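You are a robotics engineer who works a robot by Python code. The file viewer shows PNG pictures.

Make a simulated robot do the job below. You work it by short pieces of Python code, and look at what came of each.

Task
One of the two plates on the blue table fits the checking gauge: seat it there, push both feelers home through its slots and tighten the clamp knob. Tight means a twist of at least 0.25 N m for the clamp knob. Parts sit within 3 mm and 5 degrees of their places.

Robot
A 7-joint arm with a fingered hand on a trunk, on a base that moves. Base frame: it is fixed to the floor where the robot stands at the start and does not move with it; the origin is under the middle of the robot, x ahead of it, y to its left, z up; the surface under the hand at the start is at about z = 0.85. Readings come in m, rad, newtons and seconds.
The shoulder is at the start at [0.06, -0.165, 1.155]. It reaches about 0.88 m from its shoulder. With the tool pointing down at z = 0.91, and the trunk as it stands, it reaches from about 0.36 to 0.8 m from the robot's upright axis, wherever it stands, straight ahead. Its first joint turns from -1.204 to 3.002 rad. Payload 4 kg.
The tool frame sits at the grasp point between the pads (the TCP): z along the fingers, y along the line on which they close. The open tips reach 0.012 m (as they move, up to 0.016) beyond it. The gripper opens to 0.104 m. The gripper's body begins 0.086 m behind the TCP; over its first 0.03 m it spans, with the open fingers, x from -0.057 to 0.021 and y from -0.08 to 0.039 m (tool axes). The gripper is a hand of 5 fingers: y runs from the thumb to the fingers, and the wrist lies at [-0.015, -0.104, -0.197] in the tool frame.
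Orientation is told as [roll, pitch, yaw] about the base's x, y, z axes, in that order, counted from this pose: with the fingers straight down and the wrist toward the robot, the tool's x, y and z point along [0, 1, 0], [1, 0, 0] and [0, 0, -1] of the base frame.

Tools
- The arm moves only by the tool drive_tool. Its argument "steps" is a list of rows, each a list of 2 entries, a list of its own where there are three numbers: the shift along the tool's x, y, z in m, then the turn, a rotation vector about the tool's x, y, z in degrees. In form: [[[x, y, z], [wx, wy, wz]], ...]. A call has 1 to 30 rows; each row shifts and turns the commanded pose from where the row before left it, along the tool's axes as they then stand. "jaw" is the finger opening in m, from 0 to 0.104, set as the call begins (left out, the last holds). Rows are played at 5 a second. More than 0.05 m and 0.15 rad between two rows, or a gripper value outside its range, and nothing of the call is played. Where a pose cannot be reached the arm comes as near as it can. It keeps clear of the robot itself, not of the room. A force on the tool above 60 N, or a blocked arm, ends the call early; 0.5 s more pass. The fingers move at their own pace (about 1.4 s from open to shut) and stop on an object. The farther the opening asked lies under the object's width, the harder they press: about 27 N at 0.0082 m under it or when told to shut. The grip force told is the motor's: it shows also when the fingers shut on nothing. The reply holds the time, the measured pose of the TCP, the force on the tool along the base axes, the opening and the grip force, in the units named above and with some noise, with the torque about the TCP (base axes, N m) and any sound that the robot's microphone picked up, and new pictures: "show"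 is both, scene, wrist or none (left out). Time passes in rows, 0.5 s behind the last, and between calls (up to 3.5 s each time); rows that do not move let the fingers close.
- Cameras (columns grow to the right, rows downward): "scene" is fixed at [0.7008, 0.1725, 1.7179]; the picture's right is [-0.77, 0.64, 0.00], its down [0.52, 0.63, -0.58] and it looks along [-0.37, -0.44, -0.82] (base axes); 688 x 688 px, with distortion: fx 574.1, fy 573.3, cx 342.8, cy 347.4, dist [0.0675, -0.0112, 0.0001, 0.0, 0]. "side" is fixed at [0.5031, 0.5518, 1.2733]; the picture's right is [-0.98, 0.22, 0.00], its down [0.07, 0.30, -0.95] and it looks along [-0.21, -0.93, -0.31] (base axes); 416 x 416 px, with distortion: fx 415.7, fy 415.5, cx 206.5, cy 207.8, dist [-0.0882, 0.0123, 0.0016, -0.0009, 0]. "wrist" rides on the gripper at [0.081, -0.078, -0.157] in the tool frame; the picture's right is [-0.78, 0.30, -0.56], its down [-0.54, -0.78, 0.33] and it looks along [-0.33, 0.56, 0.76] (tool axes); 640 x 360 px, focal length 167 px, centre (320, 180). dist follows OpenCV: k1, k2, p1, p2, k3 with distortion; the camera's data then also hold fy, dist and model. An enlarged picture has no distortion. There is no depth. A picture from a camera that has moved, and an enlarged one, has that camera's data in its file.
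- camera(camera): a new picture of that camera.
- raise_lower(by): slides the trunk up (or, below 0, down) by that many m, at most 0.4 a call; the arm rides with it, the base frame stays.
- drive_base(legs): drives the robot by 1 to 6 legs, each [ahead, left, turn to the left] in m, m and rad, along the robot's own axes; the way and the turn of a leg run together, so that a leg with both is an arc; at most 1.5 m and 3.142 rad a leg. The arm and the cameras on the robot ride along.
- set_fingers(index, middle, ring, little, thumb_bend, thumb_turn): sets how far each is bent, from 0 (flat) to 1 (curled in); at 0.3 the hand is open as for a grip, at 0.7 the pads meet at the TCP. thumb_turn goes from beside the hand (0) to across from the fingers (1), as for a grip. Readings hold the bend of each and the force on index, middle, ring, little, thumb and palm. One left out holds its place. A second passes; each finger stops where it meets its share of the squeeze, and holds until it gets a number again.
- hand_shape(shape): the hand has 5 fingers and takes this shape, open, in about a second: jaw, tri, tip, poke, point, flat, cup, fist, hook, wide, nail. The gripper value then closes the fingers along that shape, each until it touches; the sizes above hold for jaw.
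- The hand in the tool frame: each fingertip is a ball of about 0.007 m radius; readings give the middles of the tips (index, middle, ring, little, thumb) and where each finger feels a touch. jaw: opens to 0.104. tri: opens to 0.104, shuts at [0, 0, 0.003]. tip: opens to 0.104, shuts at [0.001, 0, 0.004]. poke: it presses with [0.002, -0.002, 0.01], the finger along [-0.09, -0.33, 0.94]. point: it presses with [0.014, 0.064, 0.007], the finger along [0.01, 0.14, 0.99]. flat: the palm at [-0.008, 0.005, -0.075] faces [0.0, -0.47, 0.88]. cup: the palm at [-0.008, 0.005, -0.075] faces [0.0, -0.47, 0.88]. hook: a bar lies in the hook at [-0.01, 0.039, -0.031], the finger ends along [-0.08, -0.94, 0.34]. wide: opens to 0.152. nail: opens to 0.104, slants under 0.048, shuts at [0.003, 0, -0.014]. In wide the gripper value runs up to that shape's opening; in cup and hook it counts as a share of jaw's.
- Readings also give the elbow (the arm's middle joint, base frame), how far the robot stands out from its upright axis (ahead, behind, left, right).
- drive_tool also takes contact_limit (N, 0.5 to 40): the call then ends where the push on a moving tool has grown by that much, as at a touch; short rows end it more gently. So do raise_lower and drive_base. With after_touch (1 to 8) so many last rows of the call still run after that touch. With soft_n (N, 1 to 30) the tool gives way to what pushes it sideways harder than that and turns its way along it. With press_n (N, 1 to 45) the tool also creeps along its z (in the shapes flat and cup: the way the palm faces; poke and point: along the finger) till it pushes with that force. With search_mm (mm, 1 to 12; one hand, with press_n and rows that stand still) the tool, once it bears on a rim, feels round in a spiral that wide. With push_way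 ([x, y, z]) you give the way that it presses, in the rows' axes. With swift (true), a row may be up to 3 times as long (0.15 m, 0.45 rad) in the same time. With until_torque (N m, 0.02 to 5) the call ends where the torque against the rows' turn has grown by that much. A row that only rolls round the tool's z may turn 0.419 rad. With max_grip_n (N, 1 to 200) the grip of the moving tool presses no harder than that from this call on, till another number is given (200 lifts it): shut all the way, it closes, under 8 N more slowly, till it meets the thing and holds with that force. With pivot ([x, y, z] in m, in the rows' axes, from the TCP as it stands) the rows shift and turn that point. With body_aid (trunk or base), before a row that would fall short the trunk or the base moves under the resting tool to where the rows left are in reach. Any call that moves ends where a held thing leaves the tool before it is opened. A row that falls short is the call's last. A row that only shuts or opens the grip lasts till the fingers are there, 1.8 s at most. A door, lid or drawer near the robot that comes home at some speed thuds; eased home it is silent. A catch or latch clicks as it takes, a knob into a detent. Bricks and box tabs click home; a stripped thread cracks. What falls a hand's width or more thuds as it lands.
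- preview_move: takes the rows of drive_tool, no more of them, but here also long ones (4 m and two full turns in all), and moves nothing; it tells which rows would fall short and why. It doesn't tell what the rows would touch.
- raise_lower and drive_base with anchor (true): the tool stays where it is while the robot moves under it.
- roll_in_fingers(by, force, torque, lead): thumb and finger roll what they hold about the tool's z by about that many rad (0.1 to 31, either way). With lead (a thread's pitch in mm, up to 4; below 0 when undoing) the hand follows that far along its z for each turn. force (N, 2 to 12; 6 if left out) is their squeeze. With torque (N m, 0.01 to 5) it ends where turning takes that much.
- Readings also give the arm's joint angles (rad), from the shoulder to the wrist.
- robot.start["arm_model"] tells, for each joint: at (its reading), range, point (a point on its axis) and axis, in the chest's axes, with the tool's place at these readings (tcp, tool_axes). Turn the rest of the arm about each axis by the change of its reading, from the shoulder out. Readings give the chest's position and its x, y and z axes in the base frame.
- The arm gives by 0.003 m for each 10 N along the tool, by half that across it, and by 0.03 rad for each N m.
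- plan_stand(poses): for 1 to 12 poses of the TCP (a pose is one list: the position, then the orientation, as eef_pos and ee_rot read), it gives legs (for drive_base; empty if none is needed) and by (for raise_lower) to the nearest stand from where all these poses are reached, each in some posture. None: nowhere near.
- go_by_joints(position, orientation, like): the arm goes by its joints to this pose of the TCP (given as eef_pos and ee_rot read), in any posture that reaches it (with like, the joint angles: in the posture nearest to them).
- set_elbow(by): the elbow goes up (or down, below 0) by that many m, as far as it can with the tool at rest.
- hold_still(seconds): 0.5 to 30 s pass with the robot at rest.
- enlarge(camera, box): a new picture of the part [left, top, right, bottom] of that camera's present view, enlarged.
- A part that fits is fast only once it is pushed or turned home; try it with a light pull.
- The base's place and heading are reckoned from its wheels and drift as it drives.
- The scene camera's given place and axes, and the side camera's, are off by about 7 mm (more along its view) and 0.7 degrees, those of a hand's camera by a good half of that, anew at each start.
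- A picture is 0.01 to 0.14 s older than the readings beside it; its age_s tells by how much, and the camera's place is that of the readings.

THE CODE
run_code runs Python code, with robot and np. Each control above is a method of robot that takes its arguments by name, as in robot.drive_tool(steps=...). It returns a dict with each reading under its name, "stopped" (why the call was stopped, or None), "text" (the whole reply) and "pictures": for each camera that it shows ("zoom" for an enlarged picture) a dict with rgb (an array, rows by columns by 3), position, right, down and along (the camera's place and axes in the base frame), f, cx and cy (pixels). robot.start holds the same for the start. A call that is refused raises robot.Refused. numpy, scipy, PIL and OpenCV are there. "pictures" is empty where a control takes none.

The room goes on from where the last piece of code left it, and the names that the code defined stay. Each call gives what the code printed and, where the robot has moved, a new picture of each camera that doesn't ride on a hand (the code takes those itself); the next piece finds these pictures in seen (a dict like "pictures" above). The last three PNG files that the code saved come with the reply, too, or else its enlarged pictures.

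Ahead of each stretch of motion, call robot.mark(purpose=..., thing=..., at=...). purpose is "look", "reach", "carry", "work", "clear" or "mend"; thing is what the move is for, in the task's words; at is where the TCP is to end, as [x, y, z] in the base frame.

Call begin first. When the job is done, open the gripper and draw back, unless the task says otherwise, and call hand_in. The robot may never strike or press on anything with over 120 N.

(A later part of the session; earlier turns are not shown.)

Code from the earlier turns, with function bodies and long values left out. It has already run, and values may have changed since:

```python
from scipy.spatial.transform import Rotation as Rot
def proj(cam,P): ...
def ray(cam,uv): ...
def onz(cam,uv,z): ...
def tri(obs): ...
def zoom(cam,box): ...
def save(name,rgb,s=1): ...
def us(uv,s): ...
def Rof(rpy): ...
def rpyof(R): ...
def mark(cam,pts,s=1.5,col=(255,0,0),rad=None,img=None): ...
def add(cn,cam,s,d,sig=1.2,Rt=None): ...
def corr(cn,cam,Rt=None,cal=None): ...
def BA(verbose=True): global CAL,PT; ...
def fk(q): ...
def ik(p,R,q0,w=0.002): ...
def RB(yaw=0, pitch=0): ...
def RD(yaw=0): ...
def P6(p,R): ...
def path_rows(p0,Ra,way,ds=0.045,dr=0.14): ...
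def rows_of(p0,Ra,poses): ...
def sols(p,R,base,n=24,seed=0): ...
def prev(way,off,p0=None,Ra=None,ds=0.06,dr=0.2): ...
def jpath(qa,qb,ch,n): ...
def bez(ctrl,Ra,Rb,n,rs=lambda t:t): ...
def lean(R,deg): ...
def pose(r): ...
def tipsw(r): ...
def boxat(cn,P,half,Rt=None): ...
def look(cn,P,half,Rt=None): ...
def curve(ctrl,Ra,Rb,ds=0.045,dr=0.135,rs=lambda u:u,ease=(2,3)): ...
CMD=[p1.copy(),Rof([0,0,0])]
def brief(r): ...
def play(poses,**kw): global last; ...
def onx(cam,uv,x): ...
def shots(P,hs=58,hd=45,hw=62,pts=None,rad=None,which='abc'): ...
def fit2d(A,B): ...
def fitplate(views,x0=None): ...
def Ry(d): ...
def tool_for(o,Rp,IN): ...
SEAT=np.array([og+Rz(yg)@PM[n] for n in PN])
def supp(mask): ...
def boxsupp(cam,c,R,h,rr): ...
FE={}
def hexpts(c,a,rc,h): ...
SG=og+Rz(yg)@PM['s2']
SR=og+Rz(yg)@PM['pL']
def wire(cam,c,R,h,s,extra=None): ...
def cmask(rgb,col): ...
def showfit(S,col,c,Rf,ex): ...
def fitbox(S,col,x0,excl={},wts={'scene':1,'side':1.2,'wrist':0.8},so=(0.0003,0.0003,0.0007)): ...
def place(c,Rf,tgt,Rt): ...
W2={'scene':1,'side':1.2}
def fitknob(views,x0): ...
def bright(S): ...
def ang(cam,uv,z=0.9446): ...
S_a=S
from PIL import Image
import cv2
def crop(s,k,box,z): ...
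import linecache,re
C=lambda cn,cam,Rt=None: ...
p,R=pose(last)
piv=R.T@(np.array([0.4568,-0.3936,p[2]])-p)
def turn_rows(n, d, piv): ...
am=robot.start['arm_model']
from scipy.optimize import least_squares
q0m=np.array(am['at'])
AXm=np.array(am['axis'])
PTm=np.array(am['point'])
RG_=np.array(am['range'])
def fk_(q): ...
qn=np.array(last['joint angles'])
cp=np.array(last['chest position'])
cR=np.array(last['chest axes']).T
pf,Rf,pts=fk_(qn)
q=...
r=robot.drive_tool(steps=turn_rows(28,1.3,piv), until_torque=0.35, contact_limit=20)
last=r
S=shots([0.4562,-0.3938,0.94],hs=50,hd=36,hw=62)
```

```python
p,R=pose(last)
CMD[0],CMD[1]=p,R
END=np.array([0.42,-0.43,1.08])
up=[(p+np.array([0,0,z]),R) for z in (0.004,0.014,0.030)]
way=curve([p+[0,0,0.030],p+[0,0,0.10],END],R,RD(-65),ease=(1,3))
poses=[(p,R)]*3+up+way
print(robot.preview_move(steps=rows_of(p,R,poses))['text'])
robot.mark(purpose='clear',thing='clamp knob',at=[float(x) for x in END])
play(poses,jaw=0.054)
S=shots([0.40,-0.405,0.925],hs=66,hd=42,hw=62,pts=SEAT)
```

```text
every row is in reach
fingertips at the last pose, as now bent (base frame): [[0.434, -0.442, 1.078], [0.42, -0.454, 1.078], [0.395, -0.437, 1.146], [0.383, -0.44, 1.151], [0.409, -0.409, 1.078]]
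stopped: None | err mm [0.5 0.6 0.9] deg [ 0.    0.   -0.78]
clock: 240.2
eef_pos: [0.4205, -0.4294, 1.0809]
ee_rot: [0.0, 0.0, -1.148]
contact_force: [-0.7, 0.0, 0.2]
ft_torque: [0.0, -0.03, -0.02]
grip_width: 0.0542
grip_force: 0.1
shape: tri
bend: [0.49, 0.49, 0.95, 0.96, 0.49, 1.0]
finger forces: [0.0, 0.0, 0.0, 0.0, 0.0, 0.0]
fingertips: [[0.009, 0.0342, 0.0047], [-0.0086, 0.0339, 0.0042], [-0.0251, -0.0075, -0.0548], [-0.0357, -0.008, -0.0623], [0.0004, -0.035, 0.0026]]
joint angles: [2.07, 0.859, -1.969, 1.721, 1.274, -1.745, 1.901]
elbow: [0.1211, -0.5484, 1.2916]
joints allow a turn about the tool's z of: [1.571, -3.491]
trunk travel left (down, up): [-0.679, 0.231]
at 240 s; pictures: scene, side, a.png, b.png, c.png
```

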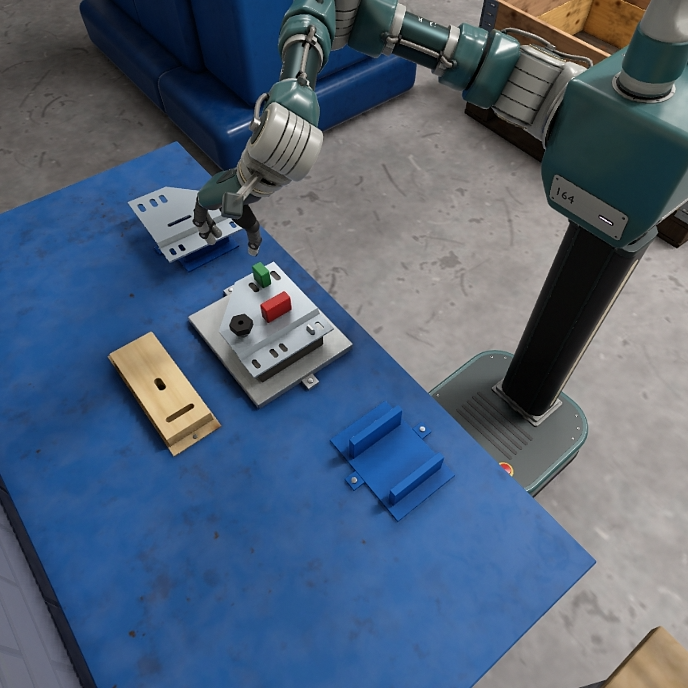

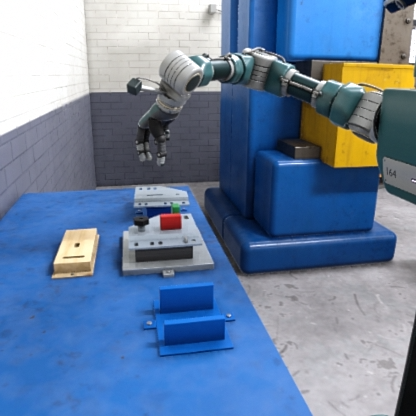

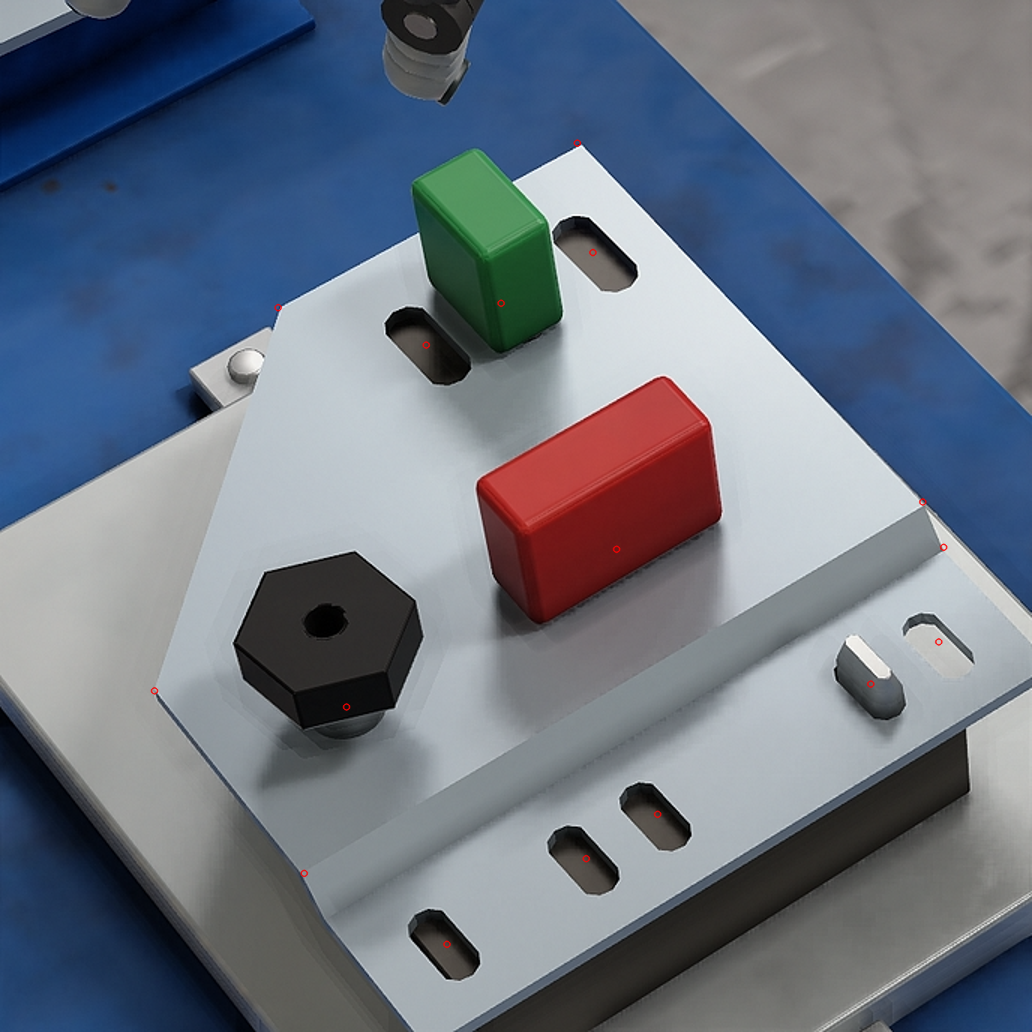

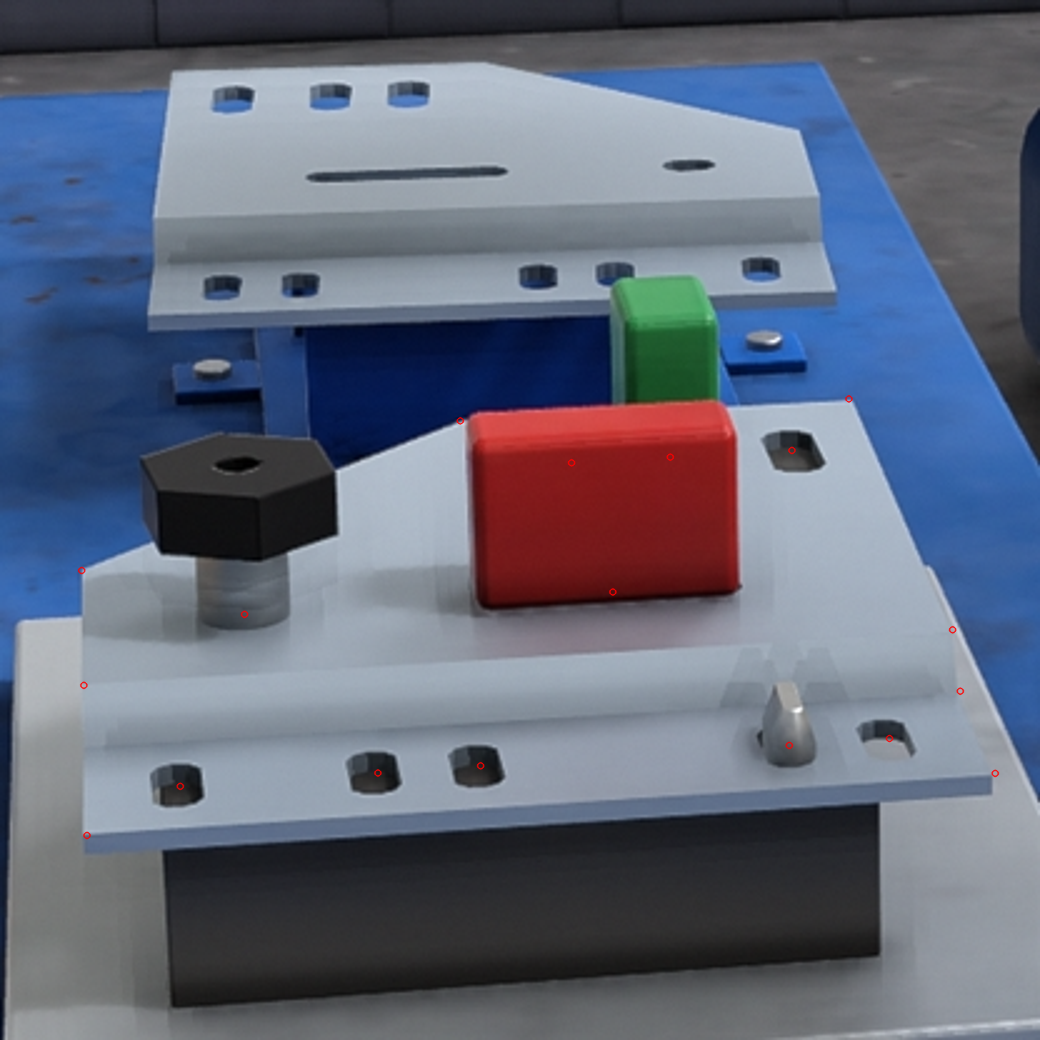

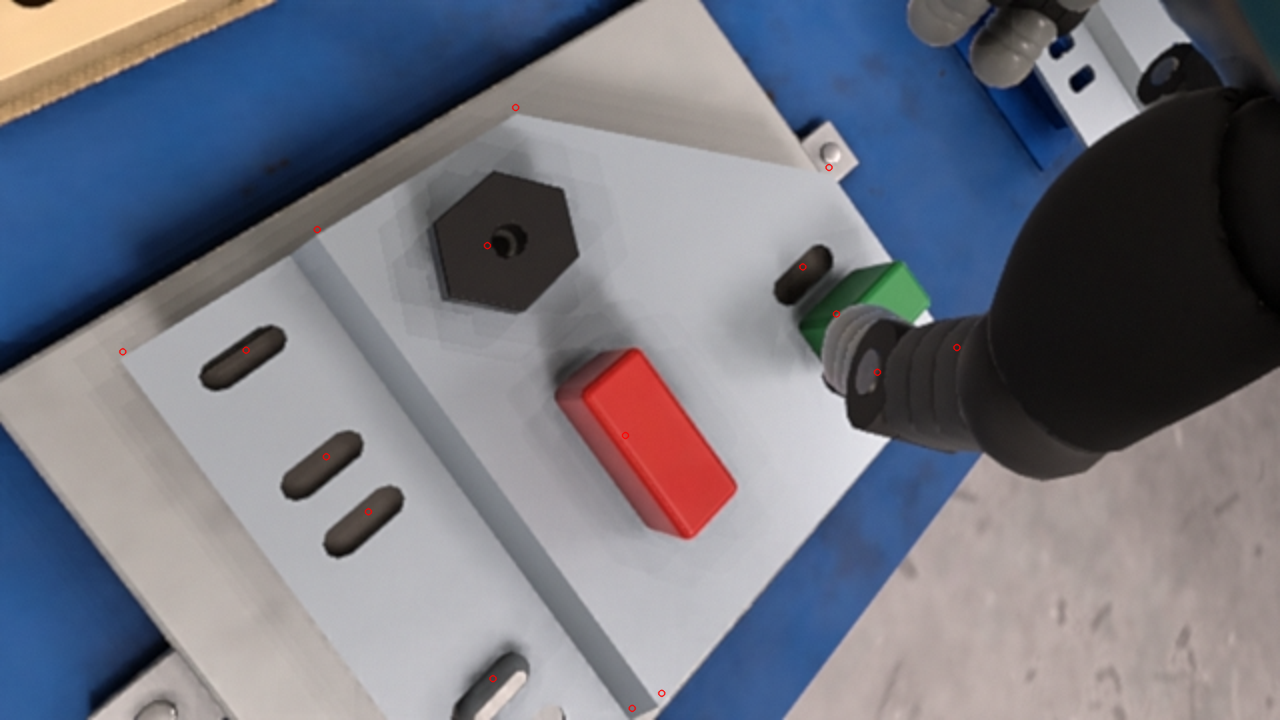

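```python
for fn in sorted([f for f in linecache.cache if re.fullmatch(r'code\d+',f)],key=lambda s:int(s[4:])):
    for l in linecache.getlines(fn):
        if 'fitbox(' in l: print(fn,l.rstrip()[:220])
for uv in [(355,552),(416,599),(389,673),(297,693),(235,643),(264,571)]:
    print('knob corner',ang(S['scene'],np.array(uv)/1.5))
s0=np.asarray(robot.start['pictures']['scene']['rgb']); s1=np.asarray(seen['scene']['rgb'])
Image.fromarray(cv2.resize(np.hstack([s0[150:540,90:480],s1[150:540,90:480]]),None,fx=1.8,fy=1.8,interpolation=cv2.INTER_CUBIC)).save('a.png')
```

```text
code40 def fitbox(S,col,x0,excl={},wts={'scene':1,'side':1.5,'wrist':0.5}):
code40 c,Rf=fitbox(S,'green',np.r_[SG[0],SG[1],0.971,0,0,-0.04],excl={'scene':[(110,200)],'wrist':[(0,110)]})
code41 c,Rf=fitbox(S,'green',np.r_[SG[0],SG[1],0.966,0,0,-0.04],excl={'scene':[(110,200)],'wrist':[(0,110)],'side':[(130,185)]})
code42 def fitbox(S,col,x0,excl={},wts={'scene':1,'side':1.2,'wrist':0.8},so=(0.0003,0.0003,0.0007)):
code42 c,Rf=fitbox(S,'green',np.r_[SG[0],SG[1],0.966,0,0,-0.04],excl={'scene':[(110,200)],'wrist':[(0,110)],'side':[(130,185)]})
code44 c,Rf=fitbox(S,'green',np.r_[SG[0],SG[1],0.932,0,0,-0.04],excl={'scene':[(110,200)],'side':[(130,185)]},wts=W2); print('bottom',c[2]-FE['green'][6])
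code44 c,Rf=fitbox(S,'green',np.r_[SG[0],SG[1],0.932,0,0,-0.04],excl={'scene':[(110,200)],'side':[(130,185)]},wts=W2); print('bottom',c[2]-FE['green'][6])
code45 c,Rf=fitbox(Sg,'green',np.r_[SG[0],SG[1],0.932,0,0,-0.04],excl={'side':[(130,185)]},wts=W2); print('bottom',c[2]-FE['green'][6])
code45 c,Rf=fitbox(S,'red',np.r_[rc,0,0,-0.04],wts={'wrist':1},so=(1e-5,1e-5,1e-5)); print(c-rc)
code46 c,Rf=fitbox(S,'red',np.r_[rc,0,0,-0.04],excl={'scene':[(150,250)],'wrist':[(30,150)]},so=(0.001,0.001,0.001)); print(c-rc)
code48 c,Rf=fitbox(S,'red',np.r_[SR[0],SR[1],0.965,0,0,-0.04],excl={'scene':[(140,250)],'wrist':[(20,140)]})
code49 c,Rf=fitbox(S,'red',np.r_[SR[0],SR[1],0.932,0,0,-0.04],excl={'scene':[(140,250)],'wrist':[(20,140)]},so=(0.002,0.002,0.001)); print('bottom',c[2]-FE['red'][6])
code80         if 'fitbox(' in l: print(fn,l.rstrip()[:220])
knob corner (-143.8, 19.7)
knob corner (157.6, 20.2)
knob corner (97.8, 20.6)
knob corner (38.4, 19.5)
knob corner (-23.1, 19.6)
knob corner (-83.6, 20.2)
at 240 s; pictures: a.png
```

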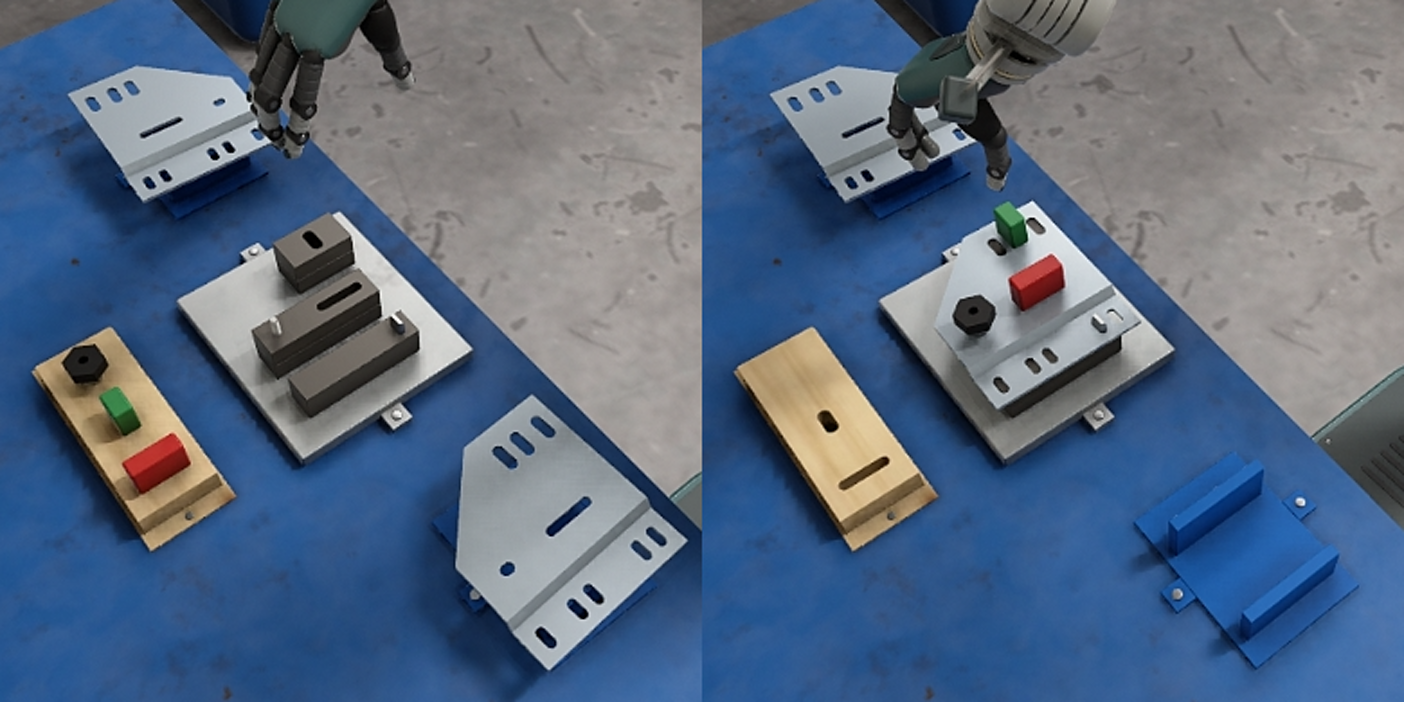

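```python
c,Rf=fitbox(S,'green',np.r_[SG[0],SG[1],0.932,0,0,-0.04],excl={'side':[(150,416)]} if False else {},wts={'scene':1}); print('green bottom',c[2]-FE['green'][6],c[:2]-SG[:2])
c,Rf=fitbox(S,'red',np.r_[SR[0],SR[1],0.932,0,0,-0.04],wts=W2); print('red bottom',c[2]-FE['red'][6],c[:2]-SR[:2])
# direct check: top face corners of each handle, as they would be when home
for col,Sx in (('green',SG),('red',SR)):
    f=FE[col]; Rz=Rot.from_rotvec([0,0,np.radians(-2.09)]).as_matrix()
    pts=np.array([Sx+Rz@np.array([a*f[4],b*f[5],cz*2*f[6]]) for a in(-1,1) for b in(-1,1) for cz in(0,1)])
    globals()['P_'+col]=pts
S2=shots([0.375,-0.43,0.93],hs=44,hd=30,hw=62,pts=np.vstack([P_green,P_red]))
```

```text
centre [ 0.3637 -0.4657  0.9359] euler [ 0.8751 -0.2631 -1.544 ] wrist off [0. 0. 0.] {'scene': 0.37}
green bottom 0.9177854208038551 [0.0023 0.0025]
centre [ 0.3857 -0.3916  0.9322] euler [ 0.7665 -0.461  -1.9061] wrist off [0. 0. 0.] {'scene': 0.33, 'side': 0.46}
red bottom 0.9146141812506886 [ 0.0014 -0.0007]
at 240 s; pictures: a.png, b.png, c.png
```

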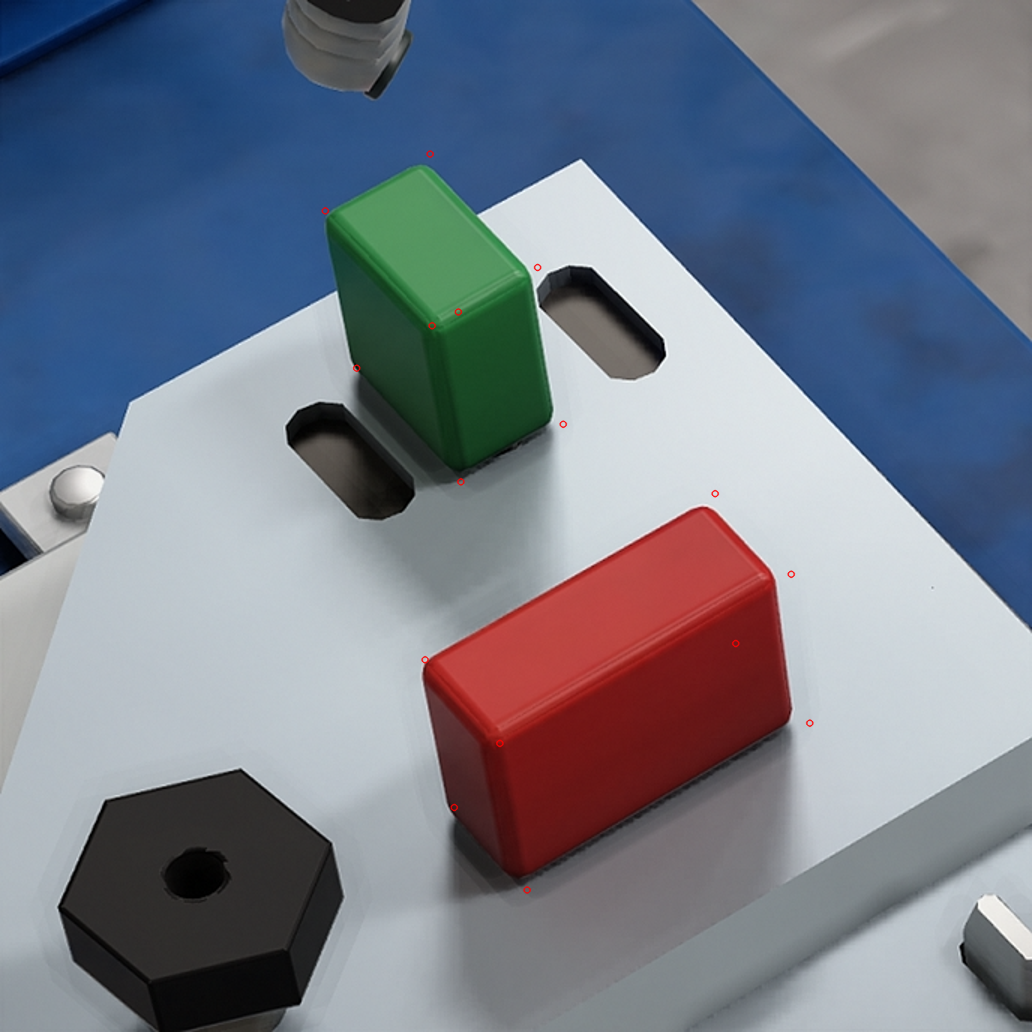

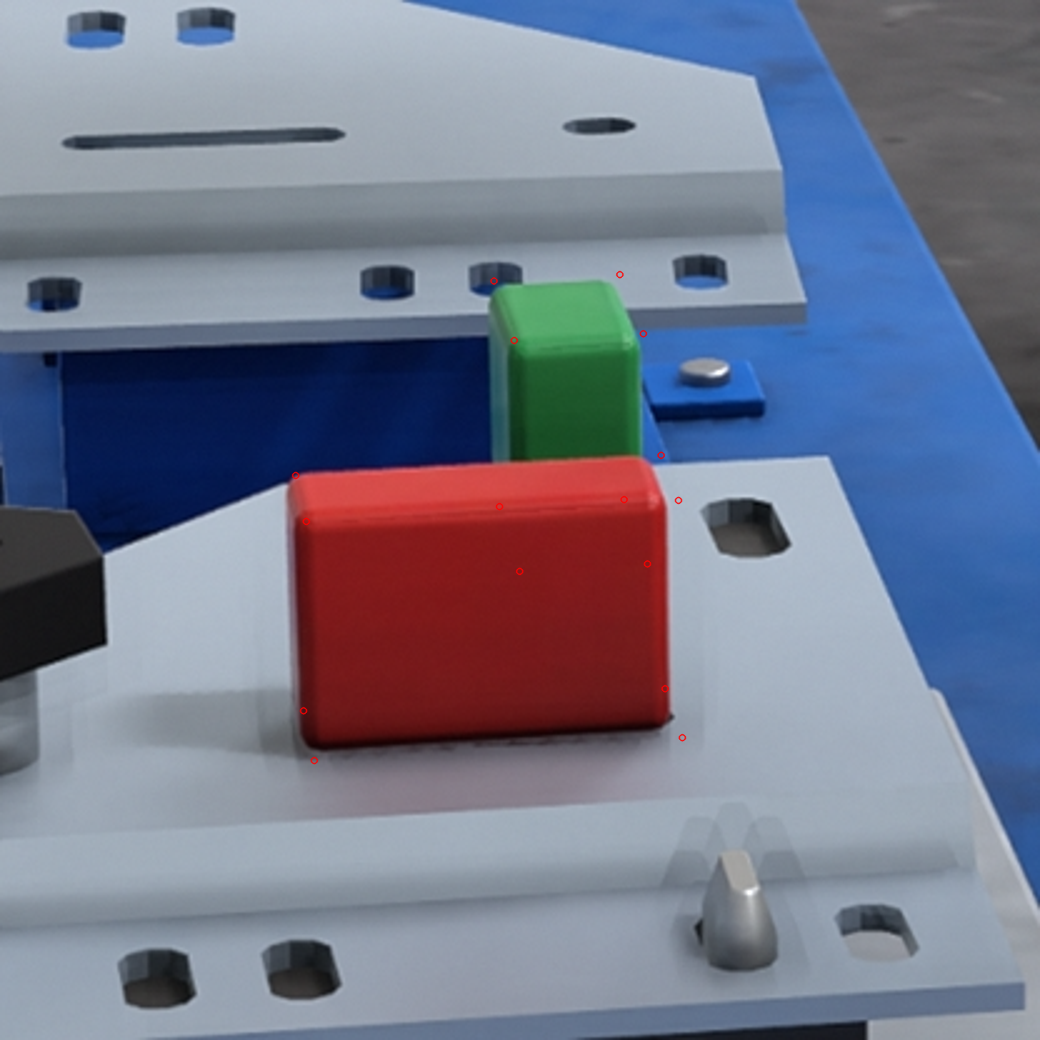

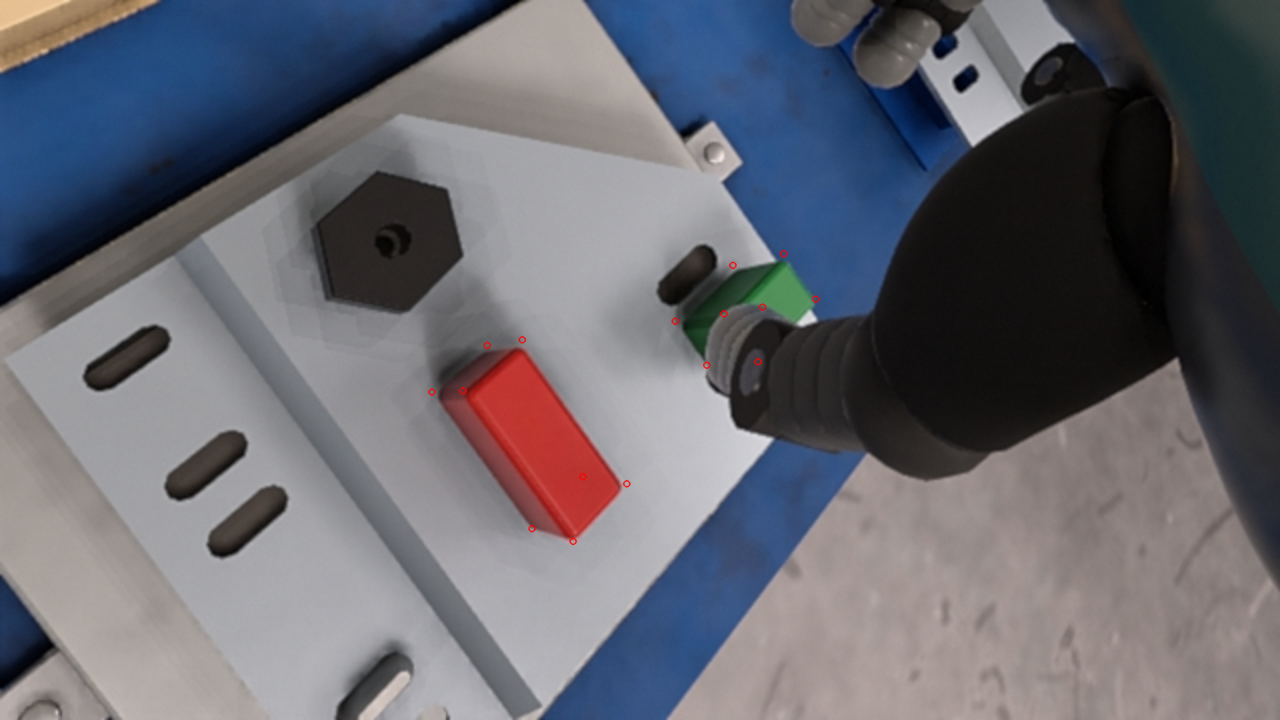

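Request:
hand_in()

```text
Handed in.
```

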